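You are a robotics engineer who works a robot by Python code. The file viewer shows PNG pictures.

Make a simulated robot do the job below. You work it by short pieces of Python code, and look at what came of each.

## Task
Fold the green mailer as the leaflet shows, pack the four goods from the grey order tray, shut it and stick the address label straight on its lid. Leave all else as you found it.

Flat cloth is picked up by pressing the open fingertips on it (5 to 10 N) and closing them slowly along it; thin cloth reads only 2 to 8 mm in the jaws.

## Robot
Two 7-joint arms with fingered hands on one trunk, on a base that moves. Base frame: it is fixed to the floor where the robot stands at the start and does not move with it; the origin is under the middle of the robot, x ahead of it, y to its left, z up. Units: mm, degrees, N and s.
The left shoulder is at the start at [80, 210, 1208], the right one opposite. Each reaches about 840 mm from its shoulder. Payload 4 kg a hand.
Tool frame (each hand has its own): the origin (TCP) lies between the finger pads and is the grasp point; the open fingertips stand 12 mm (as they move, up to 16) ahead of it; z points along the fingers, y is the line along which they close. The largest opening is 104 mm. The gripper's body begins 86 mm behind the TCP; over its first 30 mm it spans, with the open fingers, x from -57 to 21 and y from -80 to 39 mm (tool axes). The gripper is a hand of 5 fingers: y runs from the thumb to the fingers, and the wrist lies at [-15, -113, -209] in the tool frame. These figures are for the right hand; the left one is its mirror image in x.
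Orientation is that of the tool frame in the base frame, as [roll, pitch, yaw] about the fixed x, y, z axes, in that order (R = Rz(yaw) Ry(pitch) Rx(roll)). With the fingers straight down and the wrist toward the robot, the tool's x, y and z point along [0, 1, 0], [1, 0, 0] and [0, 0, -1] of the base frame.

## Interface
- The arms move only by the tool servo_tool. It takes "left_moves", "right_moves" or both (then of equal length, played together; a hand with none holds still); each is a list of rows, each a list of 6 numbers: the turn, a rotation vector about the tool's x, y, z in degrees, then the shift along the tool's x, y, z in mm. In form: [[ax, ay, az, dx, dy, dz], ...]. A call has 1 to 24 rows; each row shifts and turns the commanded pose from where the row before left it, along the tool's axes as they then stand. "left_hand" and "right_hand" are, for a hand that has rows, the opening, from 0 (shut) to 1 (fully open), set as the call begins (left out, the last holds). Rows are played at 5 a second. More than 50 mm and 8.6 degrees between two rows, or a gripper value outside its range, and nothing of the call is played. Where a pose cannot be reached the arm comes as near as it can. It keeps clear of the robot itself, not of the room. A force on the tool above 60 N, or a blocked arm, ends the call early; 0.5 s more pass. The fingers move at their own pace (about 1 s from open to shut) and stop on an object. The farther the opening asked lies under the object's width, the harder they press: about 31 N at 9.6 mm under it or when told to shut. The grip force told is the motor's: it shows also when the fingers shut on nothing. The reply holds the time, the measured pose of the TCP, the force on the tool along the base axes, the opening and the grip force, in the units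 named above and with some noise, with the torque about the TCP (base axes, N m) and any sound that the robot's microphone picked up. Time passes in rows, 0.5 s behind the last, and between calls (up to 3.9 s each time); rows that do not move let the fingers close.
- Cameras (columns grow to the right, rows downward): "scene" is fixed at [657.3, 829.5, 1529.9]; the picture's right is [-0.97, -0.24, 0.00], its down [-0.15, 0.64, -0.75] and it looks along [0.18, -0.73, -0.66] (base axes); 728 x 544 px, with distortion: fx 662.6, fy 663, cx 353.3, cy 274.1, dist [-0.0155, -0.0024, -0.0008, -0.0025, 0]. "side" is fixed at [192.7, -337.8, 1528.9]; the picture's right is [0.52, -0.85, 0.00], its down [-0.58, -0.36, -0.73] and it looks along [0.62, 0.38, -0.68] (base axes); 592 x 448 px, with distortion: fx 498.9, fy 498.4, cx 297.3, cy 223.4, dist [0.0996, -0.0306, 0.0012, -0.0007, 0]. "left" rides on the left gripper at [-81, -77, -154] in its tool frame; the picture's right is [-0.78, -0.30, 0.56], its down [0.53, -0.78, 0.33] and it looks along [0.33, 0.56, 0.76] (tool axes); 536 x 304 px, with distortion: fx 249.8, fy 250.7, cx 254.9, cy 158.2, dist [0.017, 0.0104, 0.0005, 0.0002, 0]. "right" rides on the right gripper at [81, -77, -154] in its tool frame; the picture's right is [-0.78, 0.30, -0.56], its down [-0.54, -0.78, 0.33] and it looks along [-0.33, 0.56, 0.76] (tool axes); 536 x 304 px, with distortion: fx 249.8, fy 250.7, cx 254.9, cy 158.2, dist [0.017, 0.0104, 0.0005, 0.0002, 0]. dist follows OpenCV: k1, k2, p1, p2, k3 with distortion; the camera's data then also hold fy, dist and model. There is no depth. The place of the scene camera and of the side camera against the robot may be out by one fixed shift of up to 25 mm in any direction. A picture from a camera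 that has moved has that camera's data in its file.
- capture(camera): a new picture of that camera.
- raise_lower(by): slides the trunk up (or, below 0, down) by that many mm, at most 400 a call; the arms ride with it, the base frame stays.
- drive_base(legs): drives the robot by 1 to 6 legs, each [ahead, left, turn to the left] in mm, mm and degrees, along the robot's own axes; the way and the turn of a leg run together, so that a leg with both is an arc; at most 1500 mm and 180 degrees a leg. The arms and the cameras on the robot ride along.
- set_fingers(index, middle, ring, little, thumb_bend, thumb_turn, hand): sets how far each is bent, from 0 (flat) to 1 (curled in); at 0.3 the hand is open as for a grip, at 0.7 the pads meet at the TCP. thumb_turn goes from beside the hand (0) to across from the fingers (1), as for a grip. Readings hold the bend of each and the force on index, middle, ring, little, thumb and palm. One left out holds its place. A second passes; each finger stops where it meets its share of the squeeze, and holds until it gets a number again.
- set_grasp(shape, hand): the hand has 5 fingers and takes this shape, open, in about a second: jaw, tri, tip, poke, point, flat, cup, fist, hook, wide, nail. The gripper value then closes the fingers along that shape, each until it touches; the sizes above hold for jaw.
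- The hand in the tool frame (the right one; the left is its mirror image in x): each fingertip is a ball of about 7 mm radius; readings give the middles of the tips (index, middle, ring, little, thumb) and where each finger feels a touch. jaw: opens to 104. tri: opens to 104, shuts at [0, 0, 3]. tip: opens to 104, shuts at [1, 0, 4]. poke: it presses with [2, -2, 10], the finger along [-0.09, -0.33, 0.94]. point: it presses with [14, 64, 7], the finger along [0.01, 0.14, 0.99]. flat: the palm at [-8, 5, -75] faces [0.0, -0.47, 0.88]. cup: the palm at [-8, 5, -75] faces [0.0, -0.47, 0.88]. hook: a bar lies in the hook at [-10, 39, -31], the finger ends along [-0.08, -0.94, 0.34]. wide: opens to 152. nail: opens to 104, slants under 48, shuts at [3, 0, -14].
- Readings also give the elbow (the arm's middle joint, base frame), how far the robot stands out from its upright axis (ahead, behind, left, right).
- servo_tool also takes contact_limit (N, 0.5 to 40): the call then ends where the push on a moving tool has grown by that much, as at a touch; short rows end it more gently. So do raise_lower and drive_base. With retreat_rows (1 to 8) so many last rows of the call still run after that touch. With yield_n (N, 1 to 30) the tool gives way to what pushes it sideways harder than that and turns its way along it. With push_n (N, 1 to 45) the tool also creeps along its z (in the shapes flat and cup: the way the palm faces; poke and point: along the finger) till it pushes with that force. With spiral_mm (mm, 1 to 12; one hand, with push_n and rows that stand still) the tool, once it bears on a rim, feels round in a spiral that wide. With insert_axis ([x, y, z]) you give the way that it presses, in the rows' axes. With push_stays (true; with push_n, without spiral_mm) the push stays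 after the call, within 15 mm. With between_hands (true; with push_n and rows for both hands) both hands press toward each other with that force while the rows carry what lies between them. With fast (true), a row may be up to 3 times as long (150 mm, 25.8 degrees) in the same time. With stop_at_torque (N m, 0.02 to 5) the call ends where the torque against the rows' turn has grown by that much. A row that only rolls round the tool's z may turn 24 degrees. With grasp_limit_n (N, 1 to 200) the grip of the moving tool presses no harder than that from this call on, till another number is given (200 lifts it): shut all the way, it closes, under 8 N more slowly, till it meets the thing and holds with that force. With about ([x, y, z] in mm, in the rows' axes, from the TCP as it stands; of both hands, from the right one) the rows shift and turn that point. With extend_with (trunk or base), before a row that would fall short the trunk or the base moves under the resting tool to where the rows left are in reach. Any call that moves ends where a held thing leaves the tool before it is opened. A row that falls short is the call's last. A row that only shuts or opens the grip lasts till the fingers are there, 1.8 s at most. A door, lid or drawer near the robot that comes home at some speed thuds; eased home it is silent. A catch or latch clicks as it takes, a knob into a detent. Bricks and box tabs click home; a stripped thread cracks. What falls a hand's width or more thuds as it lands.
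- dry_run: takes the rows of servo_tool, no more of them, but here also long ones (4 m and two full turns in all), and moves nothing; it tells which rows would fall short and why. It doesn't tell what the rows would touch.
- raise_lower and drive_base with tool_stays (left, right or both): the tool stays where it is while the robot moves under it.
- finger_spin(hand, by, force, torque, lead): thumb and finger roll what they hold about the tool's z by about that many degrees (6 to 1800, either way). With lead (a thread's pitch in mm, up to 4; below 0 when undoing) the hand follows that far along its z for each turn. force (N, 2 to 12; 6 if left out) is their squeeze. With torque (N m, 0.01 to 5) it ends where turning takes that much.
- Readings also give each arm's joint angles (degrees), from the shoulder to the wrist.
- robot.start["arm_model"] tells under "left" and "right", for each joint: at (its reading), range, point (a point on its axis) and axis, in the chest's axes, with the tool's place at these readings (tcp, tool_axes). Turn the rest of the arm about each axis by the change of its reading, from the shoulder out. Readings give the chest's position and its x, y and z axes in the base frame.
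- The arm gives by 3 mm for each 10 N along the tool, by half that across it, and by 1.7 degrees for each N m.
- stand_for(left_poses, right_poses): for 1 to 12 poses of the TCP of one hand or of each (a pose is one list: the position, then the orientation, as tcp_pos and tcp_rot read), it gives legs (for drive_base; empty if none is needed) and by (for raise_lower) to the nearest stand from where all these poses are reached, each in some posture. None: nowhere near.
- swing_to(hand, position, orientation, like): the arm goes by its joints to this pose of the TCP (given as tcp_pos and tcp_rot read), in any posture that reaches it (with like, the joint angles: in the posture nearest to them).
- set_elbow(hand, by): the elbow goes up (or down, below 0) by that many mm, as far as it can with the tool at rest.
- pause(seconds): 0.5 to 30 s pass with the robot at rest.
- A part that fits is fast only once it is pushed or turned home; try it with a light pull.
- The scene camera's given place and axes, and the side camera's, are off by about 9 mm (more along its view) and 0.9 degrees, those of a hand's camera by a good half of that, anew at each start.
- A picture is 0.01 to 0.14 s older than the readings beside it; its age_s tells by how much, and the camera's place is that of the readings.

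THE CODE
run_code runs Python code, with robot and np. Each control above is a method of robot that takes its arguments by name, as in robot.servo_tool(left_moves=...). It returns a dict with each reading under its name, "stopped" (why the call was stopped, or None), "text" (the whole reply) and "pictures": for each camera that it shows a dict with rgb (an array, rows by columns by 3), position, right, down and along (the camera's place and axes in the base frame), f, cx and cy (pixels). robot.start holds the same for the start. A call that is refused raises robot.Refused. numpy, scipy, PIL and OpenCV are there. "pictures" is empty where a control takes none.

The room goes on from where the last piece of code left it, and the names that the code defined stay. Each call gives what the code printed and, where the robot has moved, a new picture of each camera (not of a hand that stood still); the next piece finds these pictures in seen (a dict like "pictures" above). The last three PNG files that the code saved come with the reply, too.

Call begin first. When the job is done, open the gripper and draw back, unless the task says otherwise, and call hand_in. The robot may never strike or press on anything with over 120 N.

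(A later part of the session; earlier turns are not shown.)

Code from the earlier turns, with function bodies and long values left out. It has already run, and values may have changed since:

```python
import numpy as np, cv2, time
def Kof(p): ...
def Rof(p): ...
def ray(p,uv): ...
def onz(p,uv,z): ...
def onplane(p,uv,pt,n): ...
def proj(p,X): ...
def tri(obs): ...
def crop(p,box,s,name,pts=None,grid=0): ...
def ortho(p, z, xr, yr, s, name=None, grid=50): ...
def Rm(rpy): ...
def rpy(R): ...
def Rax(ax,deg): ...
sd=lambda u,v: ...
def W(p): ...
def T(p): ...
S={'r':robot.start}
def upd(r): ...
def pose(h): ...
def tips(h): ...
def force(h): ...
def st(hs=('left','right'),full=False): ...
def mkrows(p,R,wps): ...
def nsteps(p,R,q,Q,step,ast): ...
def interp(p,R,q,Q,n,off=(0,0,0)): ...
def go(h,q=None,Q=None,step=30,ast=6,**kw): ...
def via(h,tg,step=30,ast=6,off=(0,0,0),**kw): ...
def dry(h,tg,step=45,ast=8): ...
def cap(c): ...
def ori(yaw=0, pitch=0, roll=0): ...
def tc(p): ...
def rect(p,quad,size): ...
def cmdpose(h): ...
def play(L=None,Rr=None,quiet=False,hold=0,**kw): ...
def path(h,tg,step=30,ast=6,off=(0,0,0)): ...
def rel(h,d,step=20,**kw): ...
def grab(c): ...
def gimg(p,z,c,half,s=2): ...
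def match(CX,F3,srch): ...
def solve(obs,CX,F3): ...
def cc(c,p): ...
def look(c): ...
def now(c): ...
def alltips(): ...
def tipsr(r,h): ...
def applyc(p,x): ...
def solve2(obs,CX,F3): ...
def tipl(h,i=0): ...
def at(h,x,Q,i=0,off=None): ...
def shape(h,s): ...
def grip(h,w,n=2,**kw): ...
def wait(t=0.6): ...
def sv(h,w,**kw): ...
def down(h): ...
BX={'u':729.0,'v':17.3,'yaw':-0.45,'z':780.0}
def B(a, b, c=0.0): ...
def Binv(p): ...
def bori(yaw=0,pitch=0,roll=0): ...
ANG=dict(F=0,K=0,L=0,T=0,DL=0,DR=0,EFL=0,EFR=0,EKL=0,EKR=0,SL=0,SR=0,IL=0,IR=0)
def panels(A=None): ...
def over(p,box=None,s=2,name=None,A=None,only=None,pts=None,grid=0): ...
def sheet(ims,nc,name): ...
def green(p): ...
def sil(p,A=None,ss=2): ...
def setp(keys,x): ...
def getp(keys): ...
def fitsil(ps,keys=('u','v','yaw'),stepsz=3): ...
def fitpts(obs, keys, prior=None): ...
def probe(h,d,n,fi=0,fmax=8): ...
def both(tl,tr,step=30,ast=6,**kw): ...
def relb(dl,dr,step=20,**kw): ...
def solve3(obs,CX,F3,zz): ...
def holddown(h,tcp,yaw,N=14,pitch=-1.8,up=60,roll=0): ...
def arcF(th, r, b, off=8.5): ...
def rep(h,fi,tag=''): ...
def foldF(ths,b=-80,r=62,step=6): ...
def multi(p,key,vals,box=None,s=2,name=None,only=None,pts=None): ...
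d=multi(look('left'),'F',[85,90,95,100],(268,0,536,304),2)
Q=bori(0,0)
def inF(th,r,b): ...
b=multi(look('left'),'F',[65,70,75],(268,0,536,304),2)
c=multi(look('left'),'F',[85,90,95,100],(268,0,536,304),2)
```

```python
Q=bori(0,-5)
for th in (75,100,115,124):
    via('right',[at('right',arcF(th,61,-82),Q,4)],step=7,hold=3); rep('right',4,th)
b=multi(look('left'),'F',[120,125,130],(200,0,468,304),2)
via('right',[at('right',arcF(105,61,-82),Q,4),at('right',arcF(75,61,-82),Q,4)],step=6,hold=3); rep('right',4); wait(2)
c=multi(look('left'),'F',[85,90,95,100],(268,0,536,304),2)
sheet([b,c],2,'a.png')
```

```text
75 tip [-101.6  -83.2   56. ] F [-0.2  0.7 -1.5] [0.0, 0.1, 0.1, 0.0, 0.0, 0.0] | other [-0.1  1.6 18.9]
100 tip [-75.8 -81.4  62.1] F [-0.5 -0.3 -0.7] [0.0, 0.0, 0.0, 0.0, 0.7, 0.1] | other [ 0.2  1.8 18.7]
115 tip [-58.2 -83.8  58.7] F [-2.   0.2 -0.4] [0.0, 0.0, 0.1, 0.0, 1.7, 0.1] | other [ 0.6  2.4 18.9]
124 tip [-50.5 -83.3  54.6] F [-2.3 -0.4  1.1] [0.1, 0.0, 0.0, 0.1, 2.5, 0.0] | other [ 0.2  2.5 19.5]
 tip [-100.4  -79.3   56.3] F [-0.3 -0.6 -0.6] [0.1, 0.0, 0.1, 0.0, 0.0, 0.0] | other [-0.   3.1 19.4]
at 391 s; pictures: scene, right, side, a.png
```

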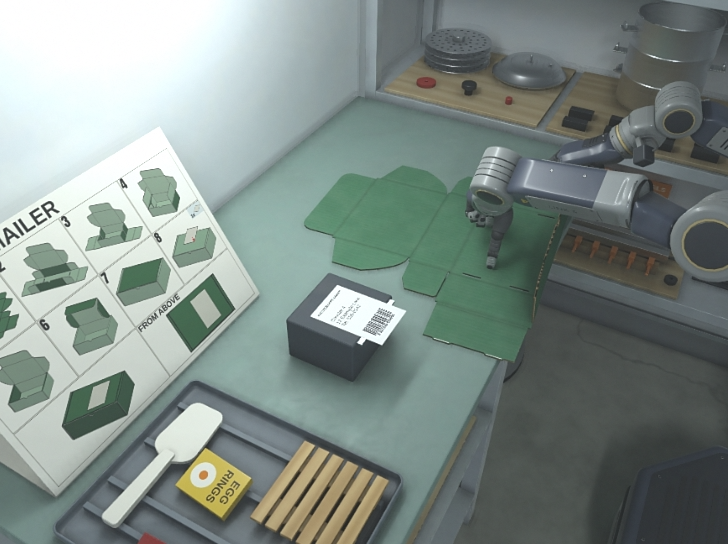

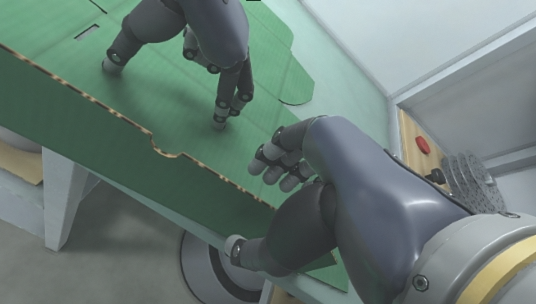

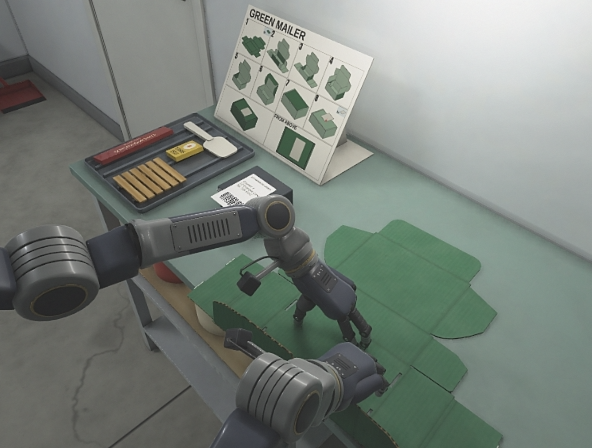

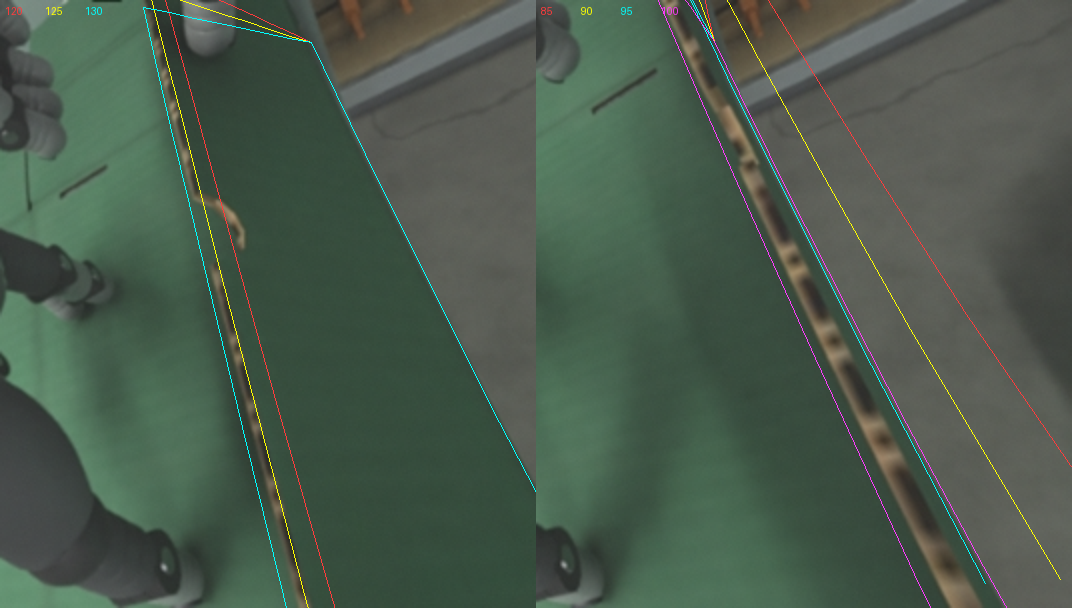

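```python
Q=bori(0,0)
via('right',[at('right',inF(100,62,-75),Q,1),at('right',inF(75,62,-75),Q,1)],step=6,hold=3); rep('right',1)
via('right',[at('right',B(-52,-75,60),Q,1)],step=6,hold=3); wait(1)
c=multi(look('left'),'F',[85,90,95,100],(268,0,536,304),2)
rel('left',(0,0,110)); via('left',[(B(0,200,170),bori(-20))])
ANG['F']=90; fitsil([look('side'),look('scene'),look('left')],('u','v','yaw','F'))
sheet([c,over(look('left'),s=2)],2,'a.png')
```

```text
tip [-84.  -74.3  62.9] F [1.7 0.7 0.1] [0.7, 0.4, 0.1, 0.1, 0.1, 0.1] | other [ 0.2  1.8 19.7]
fit {'u': 624.7, 'v': 15.0, 'yaw': 4.9, 'F': 96.5} cost 12194
at 404 s; pictures: scene, right, left, side
```

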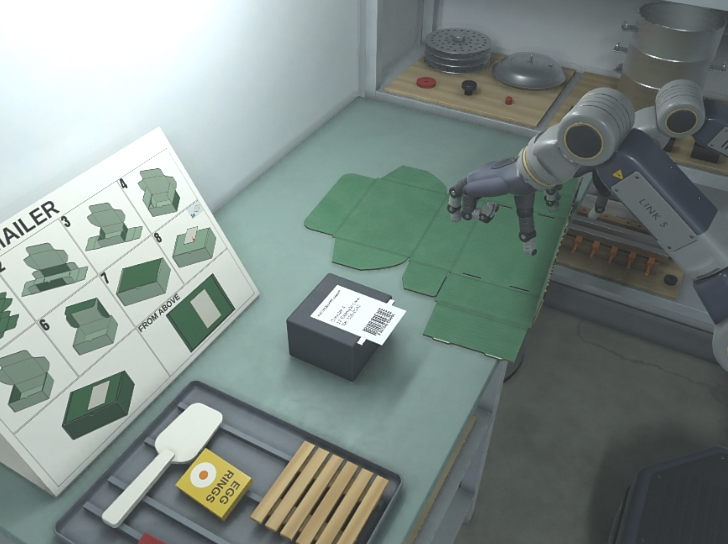

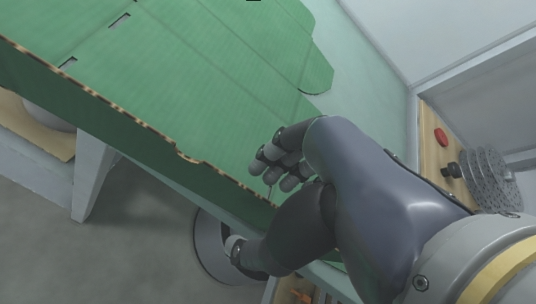

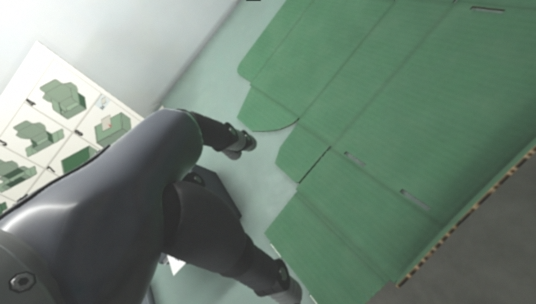

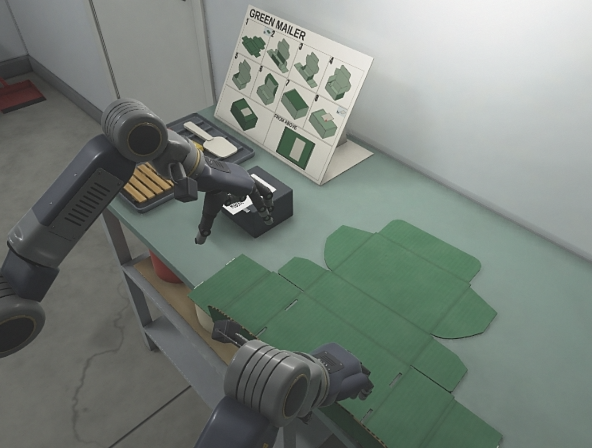

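```python
ANG['F']=90; fitsil([look('side'),look('scene'),look('left')])
c.save('c.png')
rel('right',(0,0,70)); via('right',[((600,-150,960),ori())])
shape('left','jaw'); grip('left',0.45,3)
upd(robot.drive_base(legs=[[125,0,0]],tool_stays='both')); print(T([*S['r']['robot x, y, heading'][:2],0]),S['r']['robot x, y, heading'][2]); st(full=True)
print(dry('left',[(B(-77,32,130),bori()),(B(-77,32,55),bori()),((508,50,835),ori()),((499,50,826),ori(0,-10))]))
```

```text
fit {'u': 624.7, 'v': 15.1, 'yaw': 4.9} cost 12314
[143.6  40.5   0. ] -15.3
L p [610.  214.8 951.3] rot [  0.    0.2 -16.1] F [-0.3  0.7  0.3] w 46.7 ff [0.0, 0.1, 0.1, 0.0, 0.0, 0.1]
   j [12.4, 21.1, -11.6, 115.4, 13.9, -99.7, -9.2] elbow [311.1 271.4 930.9] 
   tips [[636.3, 201.3, 946.3], [642.6, 217.0, 947.9], [647.0, 232.0, 951.3], [653.8, 246.5, 963.2], [579.8, 223.4, 948.6]]
R p [ 600.7 -151.4  960.7] rot [ 0.1  0.1 -0.1] F [ 0.6 -0.2 -0.2] w 52.2 ff [0.0, 0.0, 0.0, 0.1, 0.0, 0.1]
   j [-2.3, 19.6, 1.6, 119.7, -0.9, -102.3, 0.2] elbow [ 305.1 -164.4  931.1] 
   tips [[633.4, -145.0, 956.2], [633.8, -161.8, 957.5], [634.7, -179.3, 960.4], [635.6, -194.5, 972.3], [567.0, -150.9, 957.2]]
every row is in reach
left fingertips at the last pose, as now bent (base frame): [[523.0, -94.0, 826.0], [528.0, -77.0, 826.0], [532.0, -62.0, 830.0], [536.0, -47.0, 842.0], [467.0, -72.0, 817.0]]
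at 413 s; pictures: scene, right, left, side, c.png
```

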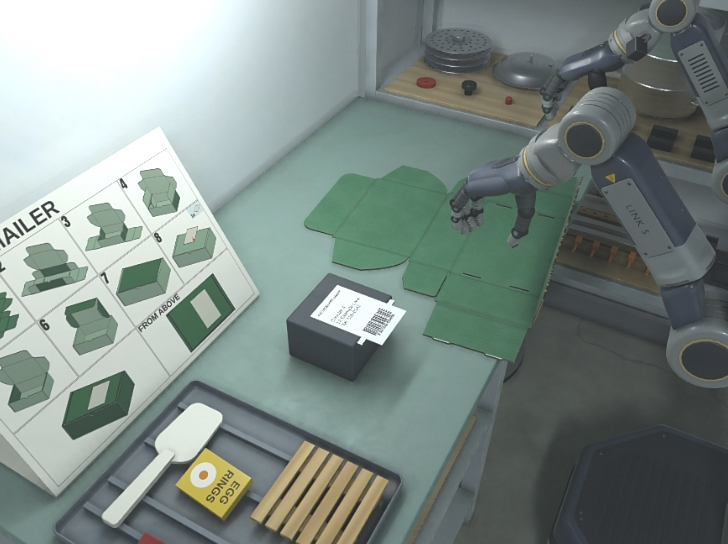

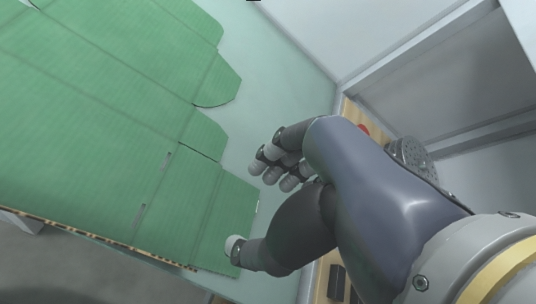

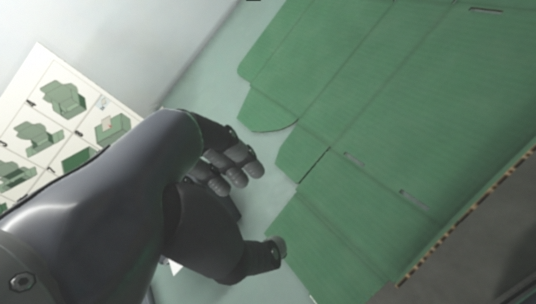

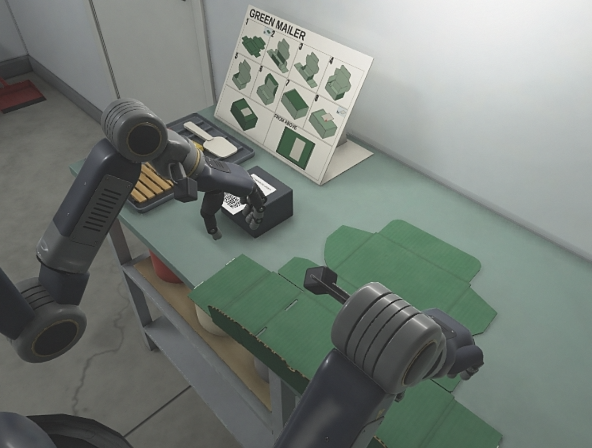

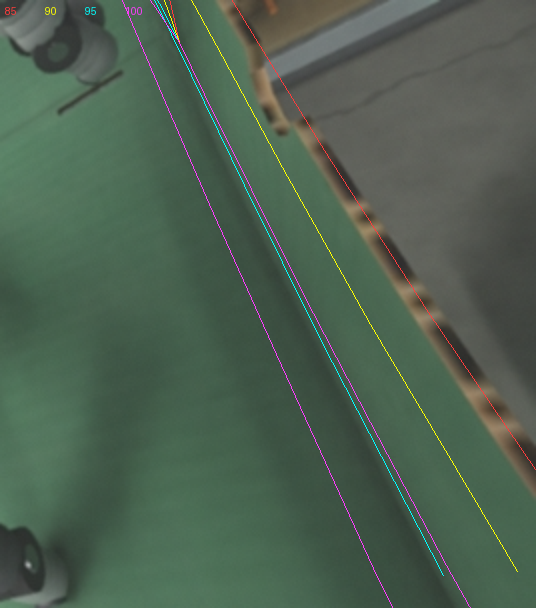

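```python
ANG['F']=86
via('left',[(B(-81,32,130),bori()),(B(-81,32,57),bori())],step=20,hold=1)
grip('left',0.0,6,grasp_limit_n=12); st('left',True)
p,R=pose('left')
via('left',[(p+[-20,2,0],ori(2.5)),(p+[-40,4,0],ori(0))],step=5,hold=2); st('left',True)
BX.update(u=586,v=15,yaw=0); fitsil([look('side'),look('scene'),look('right')])
over(look('side'),(150,170,560,448),3,'b.png',pts=alltips())
```

```text
L p [540.6  40.4 836.3] rot [0.2 0.1 4.6] F [ 0.3 -2.2  1.6] w 0.0 ff [8.0, 2.1, 2.9, 0.1, 13.1, 0.0]
   j [-17.1, 7.9, -30.5, 104.5, -24.8, -87.7, 48.5] elbow [246.3 254.  920.3] 
   tips [[543.4, 34.8, 833.0], [542.1, 51.8, 833.5], [540.6, 68.5, 835.7], [538.8, 83.2, 848.7], [530.0, 39.7, 833.9]]
L p [501.3  45.  834.9] rot [-0.1  0.1  0.4] F [-0.4  0.1  0.6] w 0.0 ff [9.5, 1.7, 1.2, 0.0, 12.1, 0.1]
   j [-17.6, -0.4, -31.5, 111.6, -27.5, -85.6, 45.3] elbow [208.9 264.2 918.6] 
   tips [[504.6, 40.1, 831.2], [502.7, 55.6, 831.9], [502.2, 72.6, 835.1], [502.8, 87.9, 847.1], [490.7, 45.1, 832.5]]
fit {'u': 582.0, 'v': 22.4, 'yaw': 6.0} cost 10753
at 422 s; pictures: scene, left, side, b.png
```

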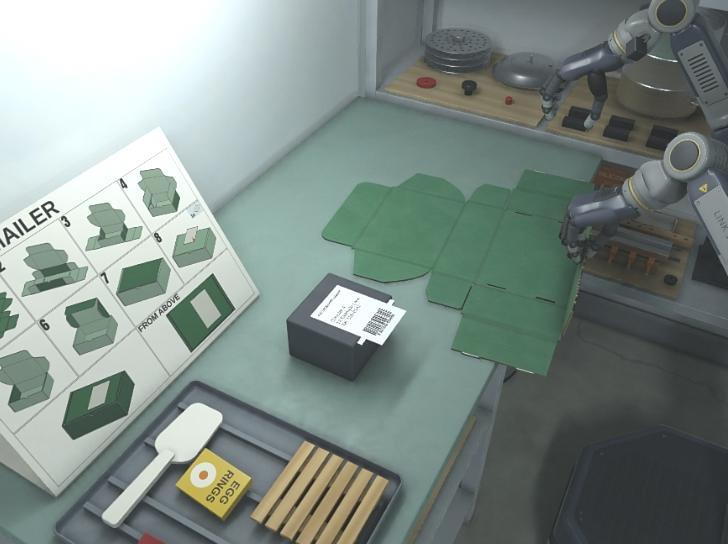

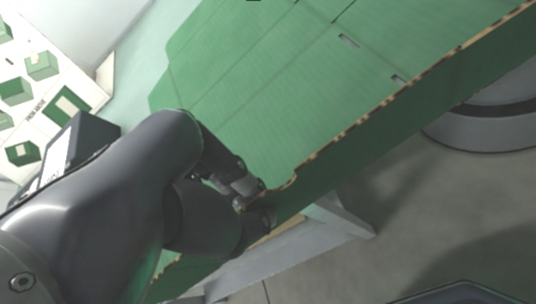

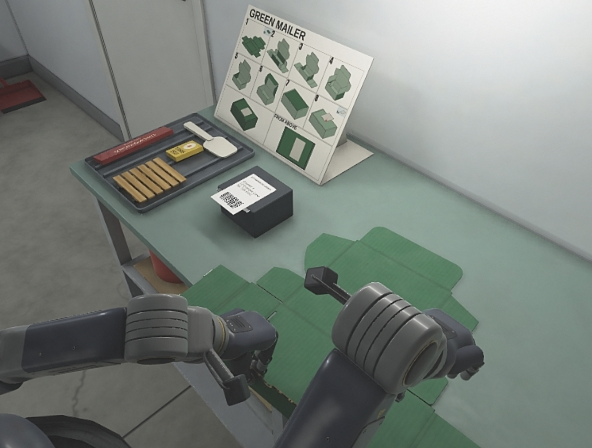

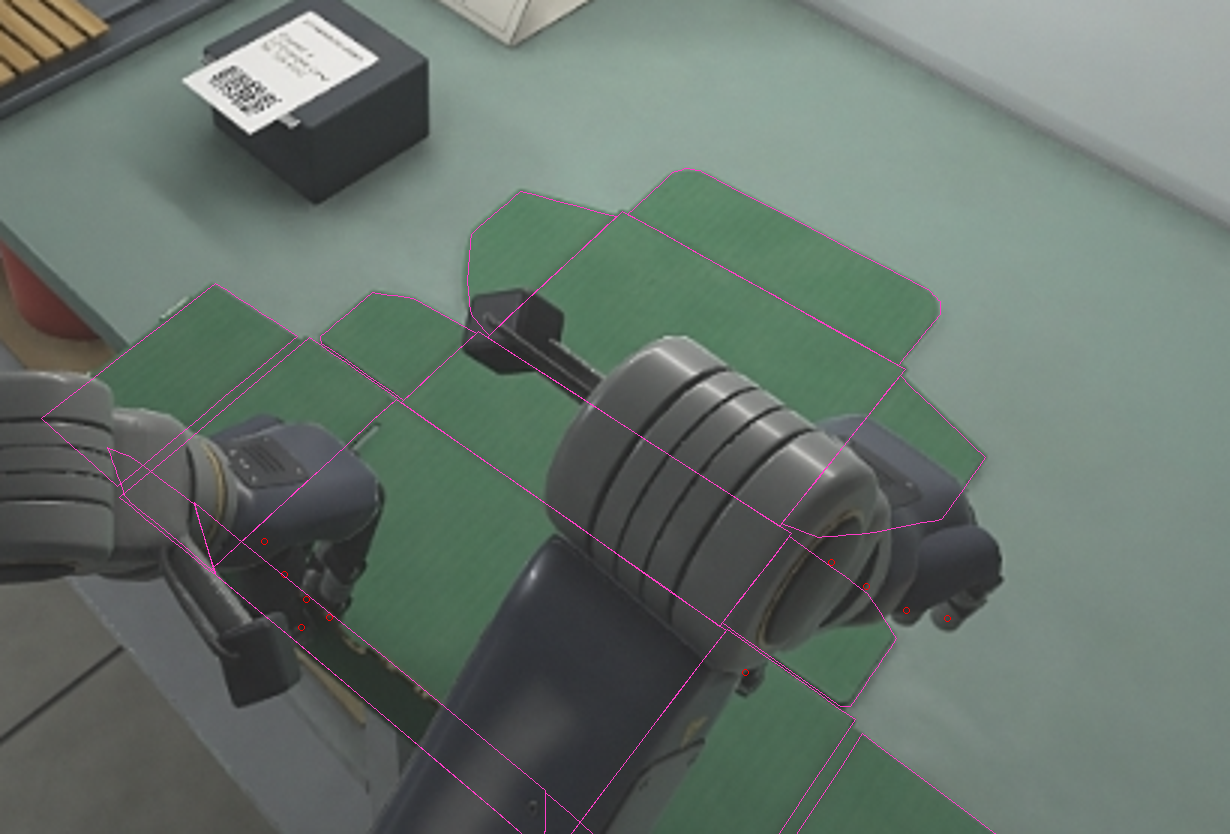

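```python
shape('right','hook'); r=upd(robot.set_fingers(little=0.2,hand='right')); print(r['right_fingertips'])
p,R=cmdpose('left'); piv=np.array([553,p[1],779.])
def tilt(d): M=Rax('y',-d); return (piv+M@(p-piv),M@R)
via('left',[tilt(3),tilt(6),tilt(9)],step=3,ast=2,hold=3); st('left',True)
pS=look('scene'); pD=look('side')
crop(pS,(280,130,620,390),3.5,'a.png',grid=20); crop(pD,(280,180,520,360),4,'b.png',grid=20)
```

```text
[[7.9, 33.1, -15.7], [-10.1, 37.4, -11.0], [-29.2, 31.3, -14.5], [-45.8, 31.6, -19.8], [49.6, 47.7, -41.9]]
L p [491.8  44.8 829.1] rot [-0.5 -9.1  0.4] F [ 0.6 -0.6  2.4] w 0.0 ff [9.4, 2.7, 1.3, 0.0, 12.8, 0.0]
   j [-20.0, -9.3, -32.7, 112.1, -40.8, -74.3, 52.1] elbow [166.8 283.8 923.2] 
   tips [[495.3, 38.8, 825.2], [493.6, 55.4, 826.3], [492.3, 72.5, 828.5], [491.3, 87.8, 841.1], [481.7, 44.9, 825.1]]
at 427 s; pictures: scene, right, left, side, a.png, b.png
```

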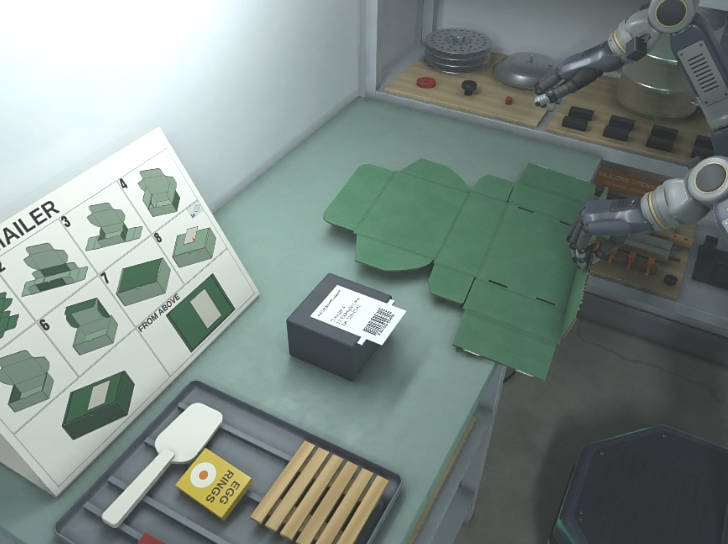

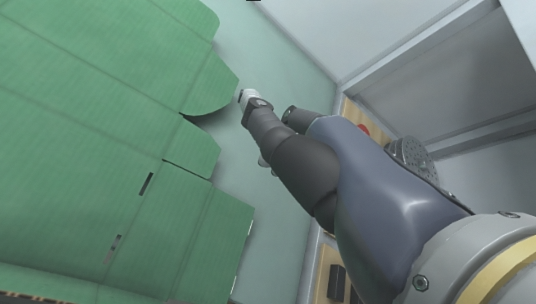

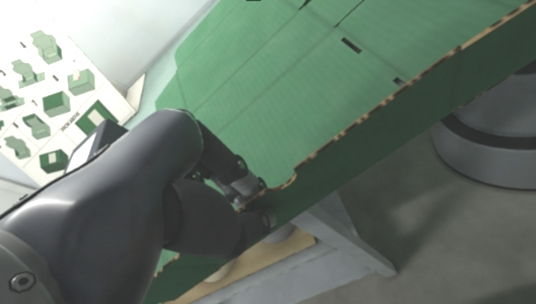

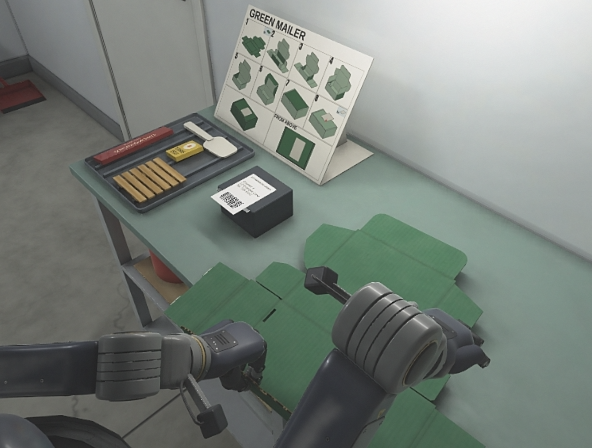

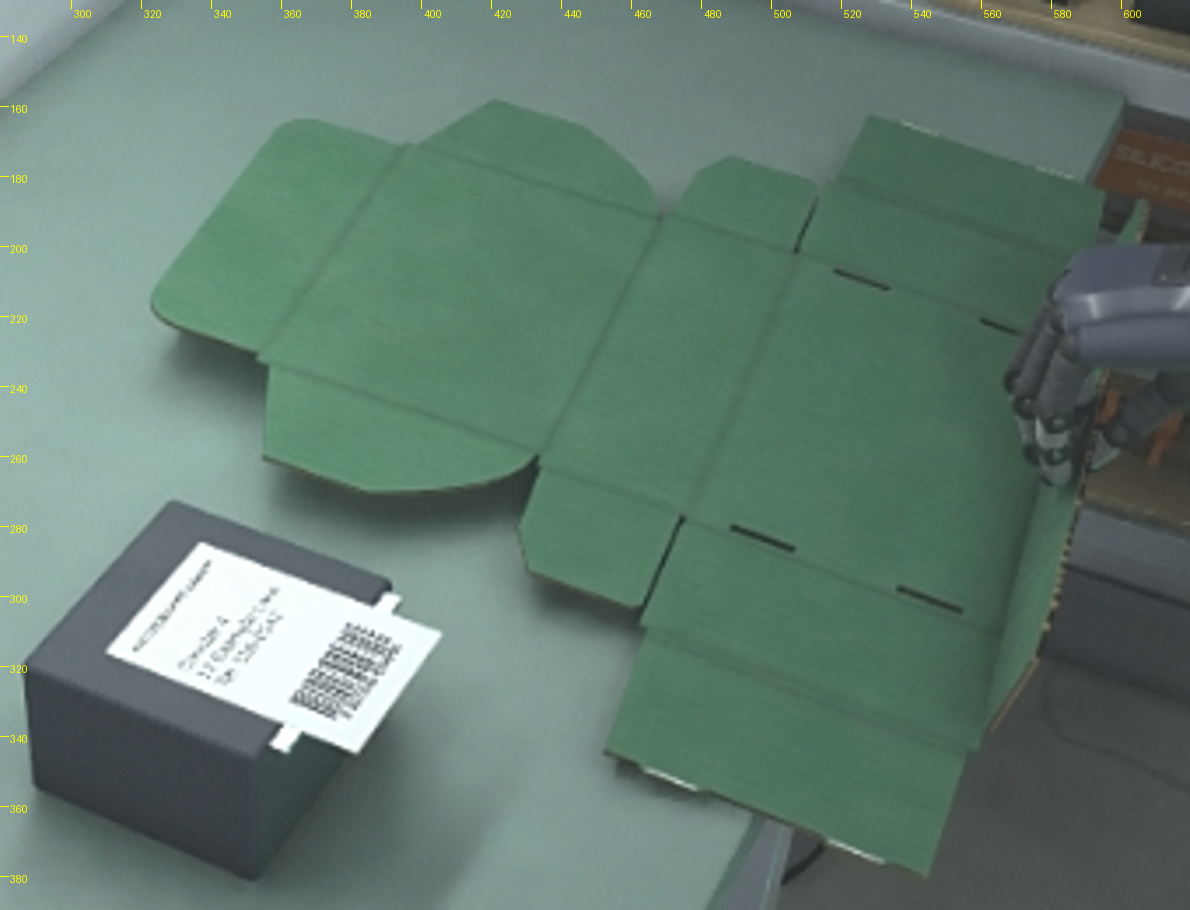

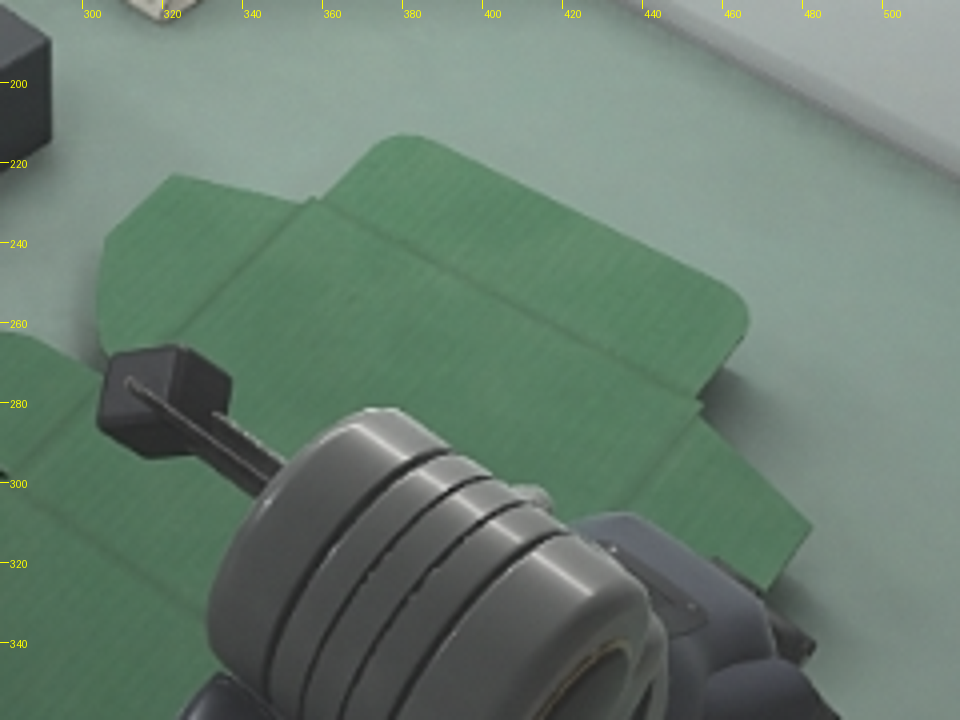

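```python
A_,e1=tri([(pS,(353,232)),(pD,(358,229))]); B_,e2=tri([(pS,(395,171)),(pD,(454.5,280))]); print(A_,e1,B_,e2)
C_,e3=tri([(pS,(354.5,260)),(pD,(323,223))]); print(C_,e3)
wait(); print(S['r']['right_fingertips'],S['r']['right_bend'])
mid=(A_+B_)/2; yv=(A_-B_)/np.linalg.norm(A_-B_); yaw=np.degrees(np.arctan2(-yv[0],yv[1])); print(mid,yaw)
xd=np.array([np.cos(np.radians(yaw)),np.sin(np.radians(yaw)),0]); edge=mid+69.5*xd+[0,0,5]-20*yv; print(edge)
Q=ori(yaw,12)
print(dry('right',[at('right',edge+30*xd+[0,0,80],Q),at('right',edge+25*xd+[0,0,-14],Q)]))
```

```text
[866.4 157.8 815.5] [0.3, 0.3] [888.  -51.8 818.4] [0.5, 0.5]
[829.4 220.8 813.2] [0.0, 0.0]
[[7.9, 33.1, -15.7], [-10.1, 37.4, -11.0], [-29.2, 31.3, -14.5], [-50.6, 62.4, -20.9], [49.6, 47.7, -41.9]] [0.59, 0.53, 0.58, 0.21, 0.78, 0.13]
[877.2  53.  817. ] 5.867530311555175
[948.4  40.2 822.2]
right hand would fall short: row 1, 2 (row 1: joint 4 at its end (1 is at the shoulder); short by 79.0 mm and 3.0 degrees; no clear posture reaches the last pose from here; it does with the base 200.0 mm ahead and 0.0 to the left; with extend_with the robot looks for a place from which the rows are in reach)
right fingertips at the last pose, as now bent (base frame): [[951.0, -211.0, 809.0], [951.0, -229.0, 802.0], [943.0, -247.0, 808.0], [971.0, -273.0, 809.0], [978.0, -174.0, 831.0]]
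at 428 s; pictures: scene, side
```

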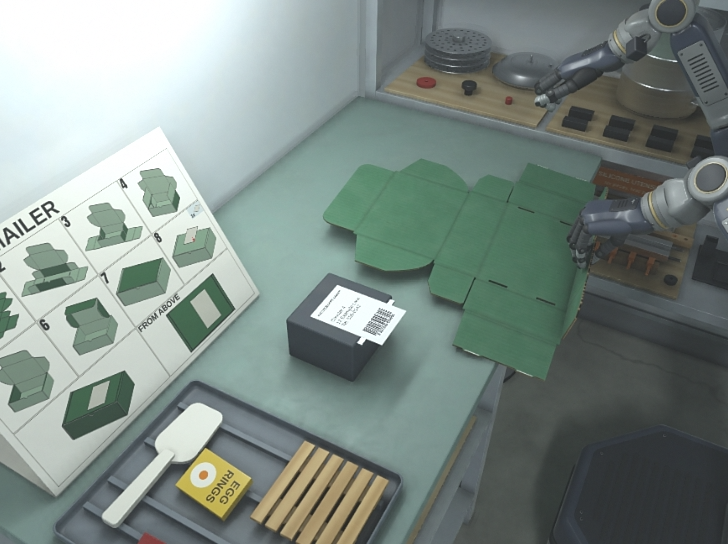

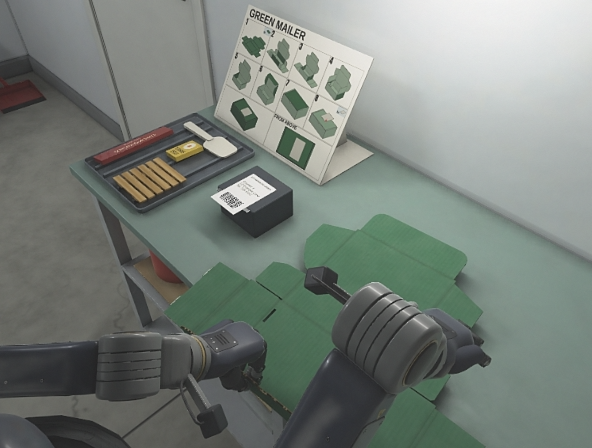

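```python
upd(robot.drive_base(legs=[[0,0,15]],tool_stays='both')); st(full=True)
upd(robot.raise_lower(by=-50,tool_stays='both')); st(full=True)
edge=mid+69.5*xd+[0,0,5]-40*yv; Q=ori(yaw,3)
print(dry('right',[at('right',edge+25*xd+[0,0,70],Q),at('right',edge+25*xd+[0,0,-14],Q)]))
```

```text
L p [493.6  43.2 828.6] rot [-0.3 -8.8  0.5] F [0.8 0.2 1.4] w 0.0 ff [10.0, 2.2, 1.7, 0.0, 13.4, 0.0]
   j [-25.4, 2.4, -39.0, 103.8, -33.3, -75.2, 50.4] elbow [165.5 275.7 916.6] 
   tips [[497.1, 37.2, 824.6], [495.5, 54.1, 827.2], [494.6, 71.2, 828.2], [493.1, 86.2, 840.8], [483.5, 43.3, 824.6]]
R p [ 600.  -152.8  960.3] rot [ 0.4  0.2 -0.2] F [ 0.4 -0.1 -0.1] w 35.7 ff [0.0, 0.1, 0.1, 0.0, 0.0, 0.0]
   j [10.5, 12.6, 12.1, 129.7, 2.5, -105.4, -6.6] elbow [ 321.  -132.1  922.3] 
   tips [[633.2, -145.1, 975.9], [637.4, -163.1, 971.1], [631.2, -182.2, 974.5], [662.3, -203.8, 980.6], [648.0, -103.7, 1002.4]]
L p [492.9  44.4 830.1] rot [-0.3 -8.8  0.5] F [ 0.3 -0.3  2.3] w 0.0 ff [9.5, 2.1, 2.0, 0.0, 13.6, 0.0]
   j [-26.8, 5.4, -38.7, 107.8, -31.4, -81.4, 48.2] elbow [177.6 273.7 890.8] 
   tips [[496.4, 38.4, 826.1], [495.6, 55.5, 826.9], [493.8, 71.7, 828.6], [492.3, 87.3, 842.3], [482.8, 44.5, 826.1]]
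R p [ 599.9 -153.1  960.2] rot [ 0.3  0.2 -0.2] F [ 0.3 -0.5 -0.1] w 35.7 ff [0.0, 0.0, 0.0, 0.0, 0.0, 0.0]
   j [10.9, 20.3, 11.8, 130.7, 1.2, -114.1, -7.5] elbow [ 360.5 -132.   898.7] 
   tips [[633.0, -145.4, 975.8], [637.3, -163.3, 971.0], [631.1, -182.4, 974.4], [662.2, -204.0, 980.6], [647.9, -103.8, 1002.2]]
right hand would fall short: row 2 (row 2: joint 4 at its end (1 is at the shoulder); short by 30.0 mm and 0.0 degrees; the last pose is in reach with the trunk moved by -50.0 mm; with extend_with the robot looks for a place from which the rows are in reach)
right fingertips at the last pose, as now bent (base frame): [[948.0, -229.0, 809.0], [949.0, -248.0, 802.0], [940.0, -266.0, 808.0], [968.0, -291.0, 813.0], [971.0, -191.0, 834.0]]
at 432 s; pictures: scene, side
```

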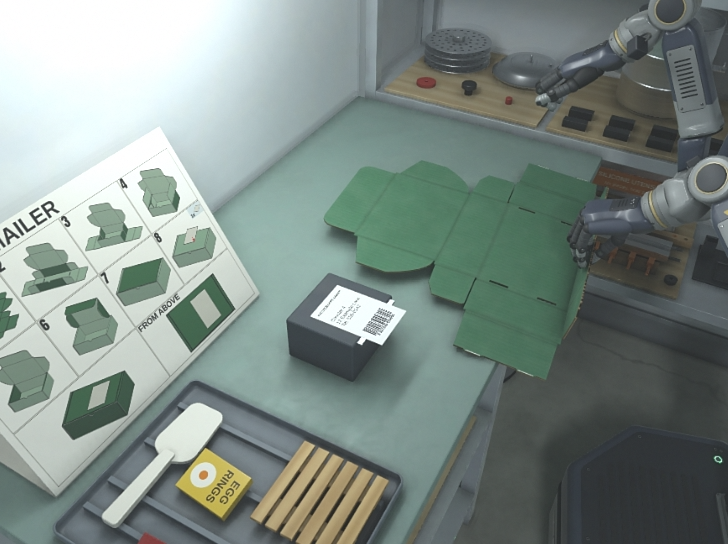

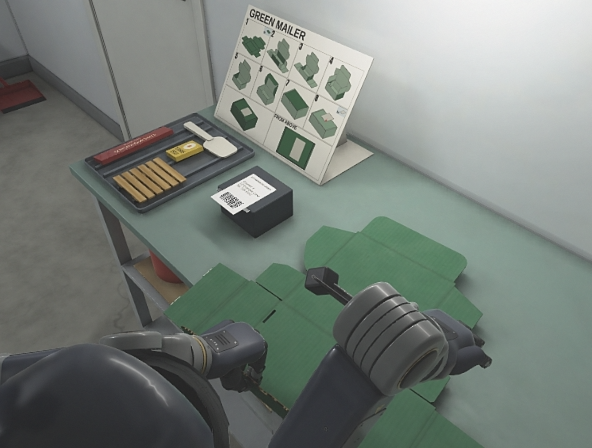

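```python
via('right',[((760,-80,930),ori(yaw,3))])
upd(robot.drive_base(legs=[[48,-13,0]],tool_stays='both')); st(full=True)
pS=look('scene'); pD=look('side')
print(dry('right',[at('right',edge+25*xd+[0,0,70],Q),at('right',edge+25*xd+[0,0,-20],Q)]))
via('right',[at('right',edge+24*xd+[0,0,60],Q),at('right',edge+24*xd+[0,0,-18],Q)],step=20,hold=2); st(full=True)
crop(look('right'),(100,0,400,240),4,'a.png',pts=np.r_[tips('right'),[edge]]); crop(look('scene'),(280,110,480,280),5,'b.png',pts=np.r_[tips('right'),[edge]])
```

```text
L p [492.5  44.3 830.3] rot [-0.3 -8.8  0.5] F [-2.8  0.6  2.1] w 0.0 ff [9.4, 2.4, 2.2, 0.1, 13.9, 0.1]
   j [-29.7, -2.1, -41.6, 113.4, -38.4, -83.5, 51.3] elbow [195.2 283.6 890.8] 
   tips [[496.0, 38.3, 826.3], [495.2, 55.4, 827.1], [493.4, 71.6, 828.8], [491.9, 87.2, 842.5], [482.4, 44.4, 826.3]]
R p [760.6 -78.9 929.8] rot [-0.   2.8  5.5] F [-0.6  0.3 -1.2] w 35.7 ff [0.0, 0.0, 0.1, 0.0, 0.1, 0.0]
   j [3.6, 30.9, 5.6, 103.8, -3.0, -100.2, -1.6] elbow [ 456.1 -110.7  917.9] 
   tips [[793.6, -67.8, 943.9], [799.3, -85.3, 939.0], [795.3, -104.9, 942.8], [828.5, -123.2, 947.6], [805.4, -24.8, 969.3]]
every row is in reach
right fingertips at the last pose, as now bent (base frame): [[947.0, -230.0, 802.0], [948.0, -249.0, 796.0], [939.0, -267.0, 801.0], [967.0, -292.0, 807.0], [970.0, -192.0, 827.0]]
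L p [493.1  44.5 830.2] rot [-0.3 -8.8  0.5] F [0.8 0.4 2.7] w 0.0 ff [8.4, 2.8, 2.6, 0.0, 13.7, 0.0]
   j [-29.8, -2.1, -41.6, 113.4, -38.5, -83.5, 51.3] elbow [195.2 283.6 890.8] 
   tips [[496.6, 38.5, 826.2], [495.7, 54.8, 827.3], [494.0, 71.8, 828.7], [492.5, 87.5, 842.4], [483.0, 44.6, 826.2]]
R p [941.2  11.6 788.9] rot [-0.1  3.2  6. ] F [0.6 0.5 0. ] w 35.7 ff [0.1, 0.0, 0.1, 0.1, 0.1, 0.1]
   j [0.0, 54.0, 2.7, 34.2, -7.2, -54.5, 9.0] elbow [549.2 -79.9 998. ] 
   tips [[974.1, 23.0, 802.7], [980.0, 5.5, 797.8], [976.1, -14.1, 801.7], [1009.6, -32.1, 806.4], [985.7, 66.2, 828.0]]
at 439 s; pictures: scene, right, side, a.png, b.png
```

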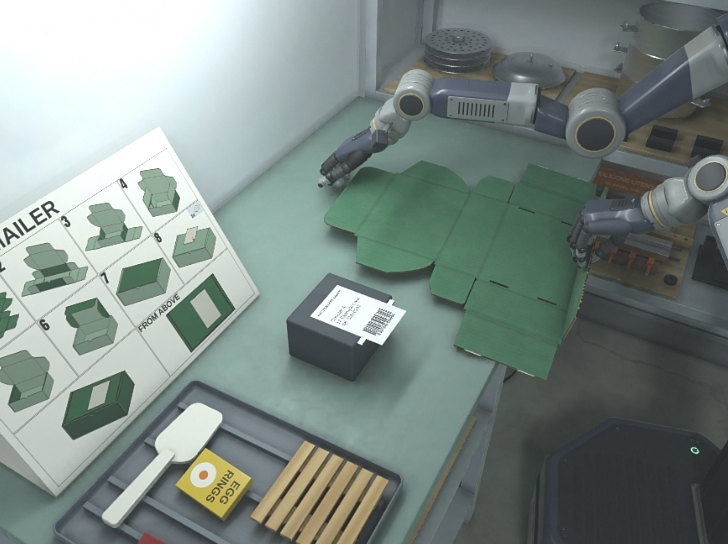

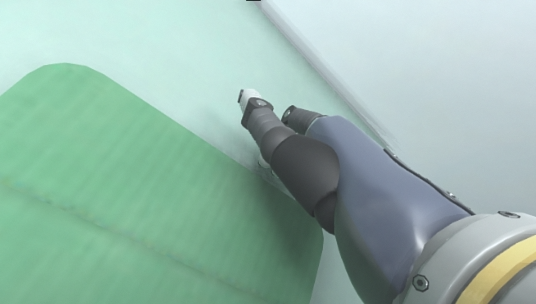

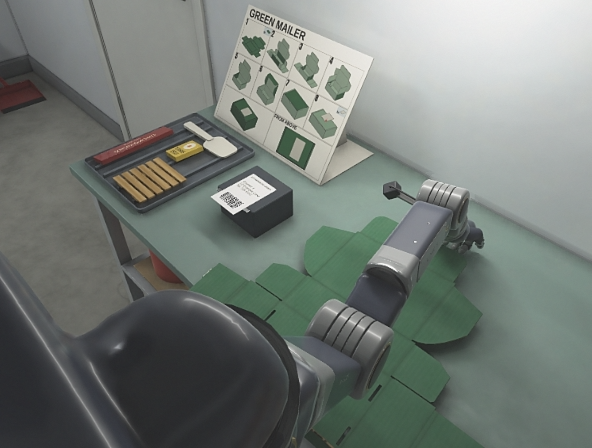

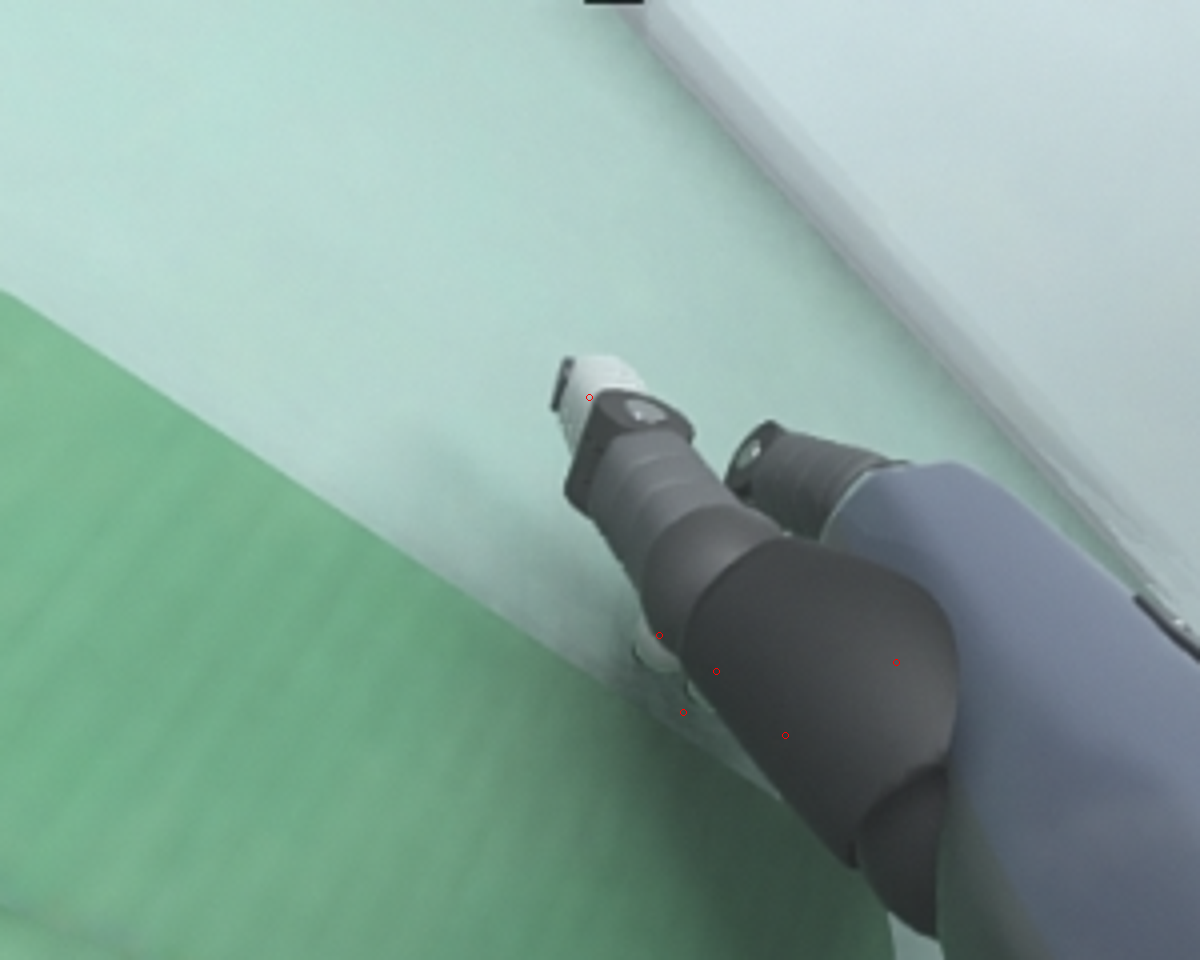

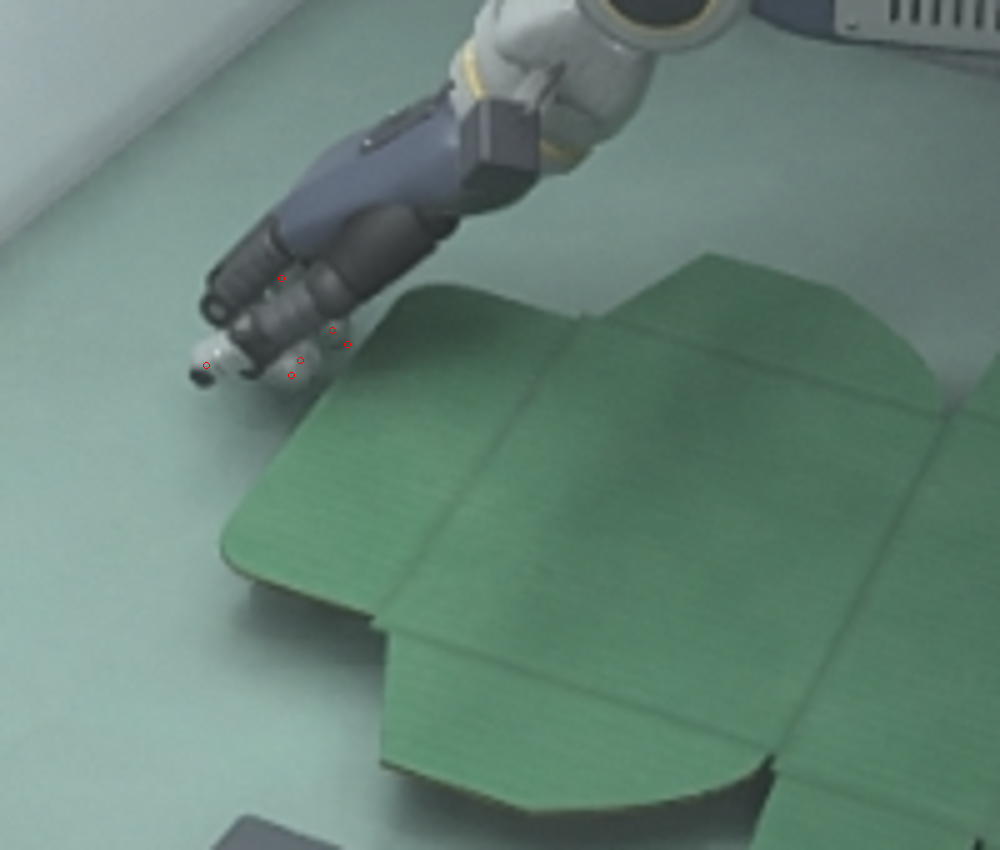

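```python
rel('left',(-2,0,-3),step=1,hold=2)
pS=look('scene'); pR_=look('right')
a=crop(pS,(280,110,480,280),4,None,pts=np.r_[tips('right'),[edge]])
rel('right',(-37*xd[0],-37*xd[1],-2),step=6,hold=2); st()
b=crop(look('scene'),(280,110,480,280),4,None,pts=np.r_[tips('right'),[edge]])
sheet([a,b],2,'a.png')
```

```text
L p [491.6  44.1 827.6] rot [-0.3 -8.8  0.5] F [1.  0.3 2.3] w 0.0 ff [8.7, 3.3, 2.3, 0.1, 13.9, 0.0]
R p [902.1   8.  787. ] rot [0. 3. 6.] F [ 0.   0.  -0.2] w 35.5 ff [0.0, 0.0, 0.1, 0.0, 0.2, 0.0]
at 442 s; pictures: scene, right, side, a.png
```

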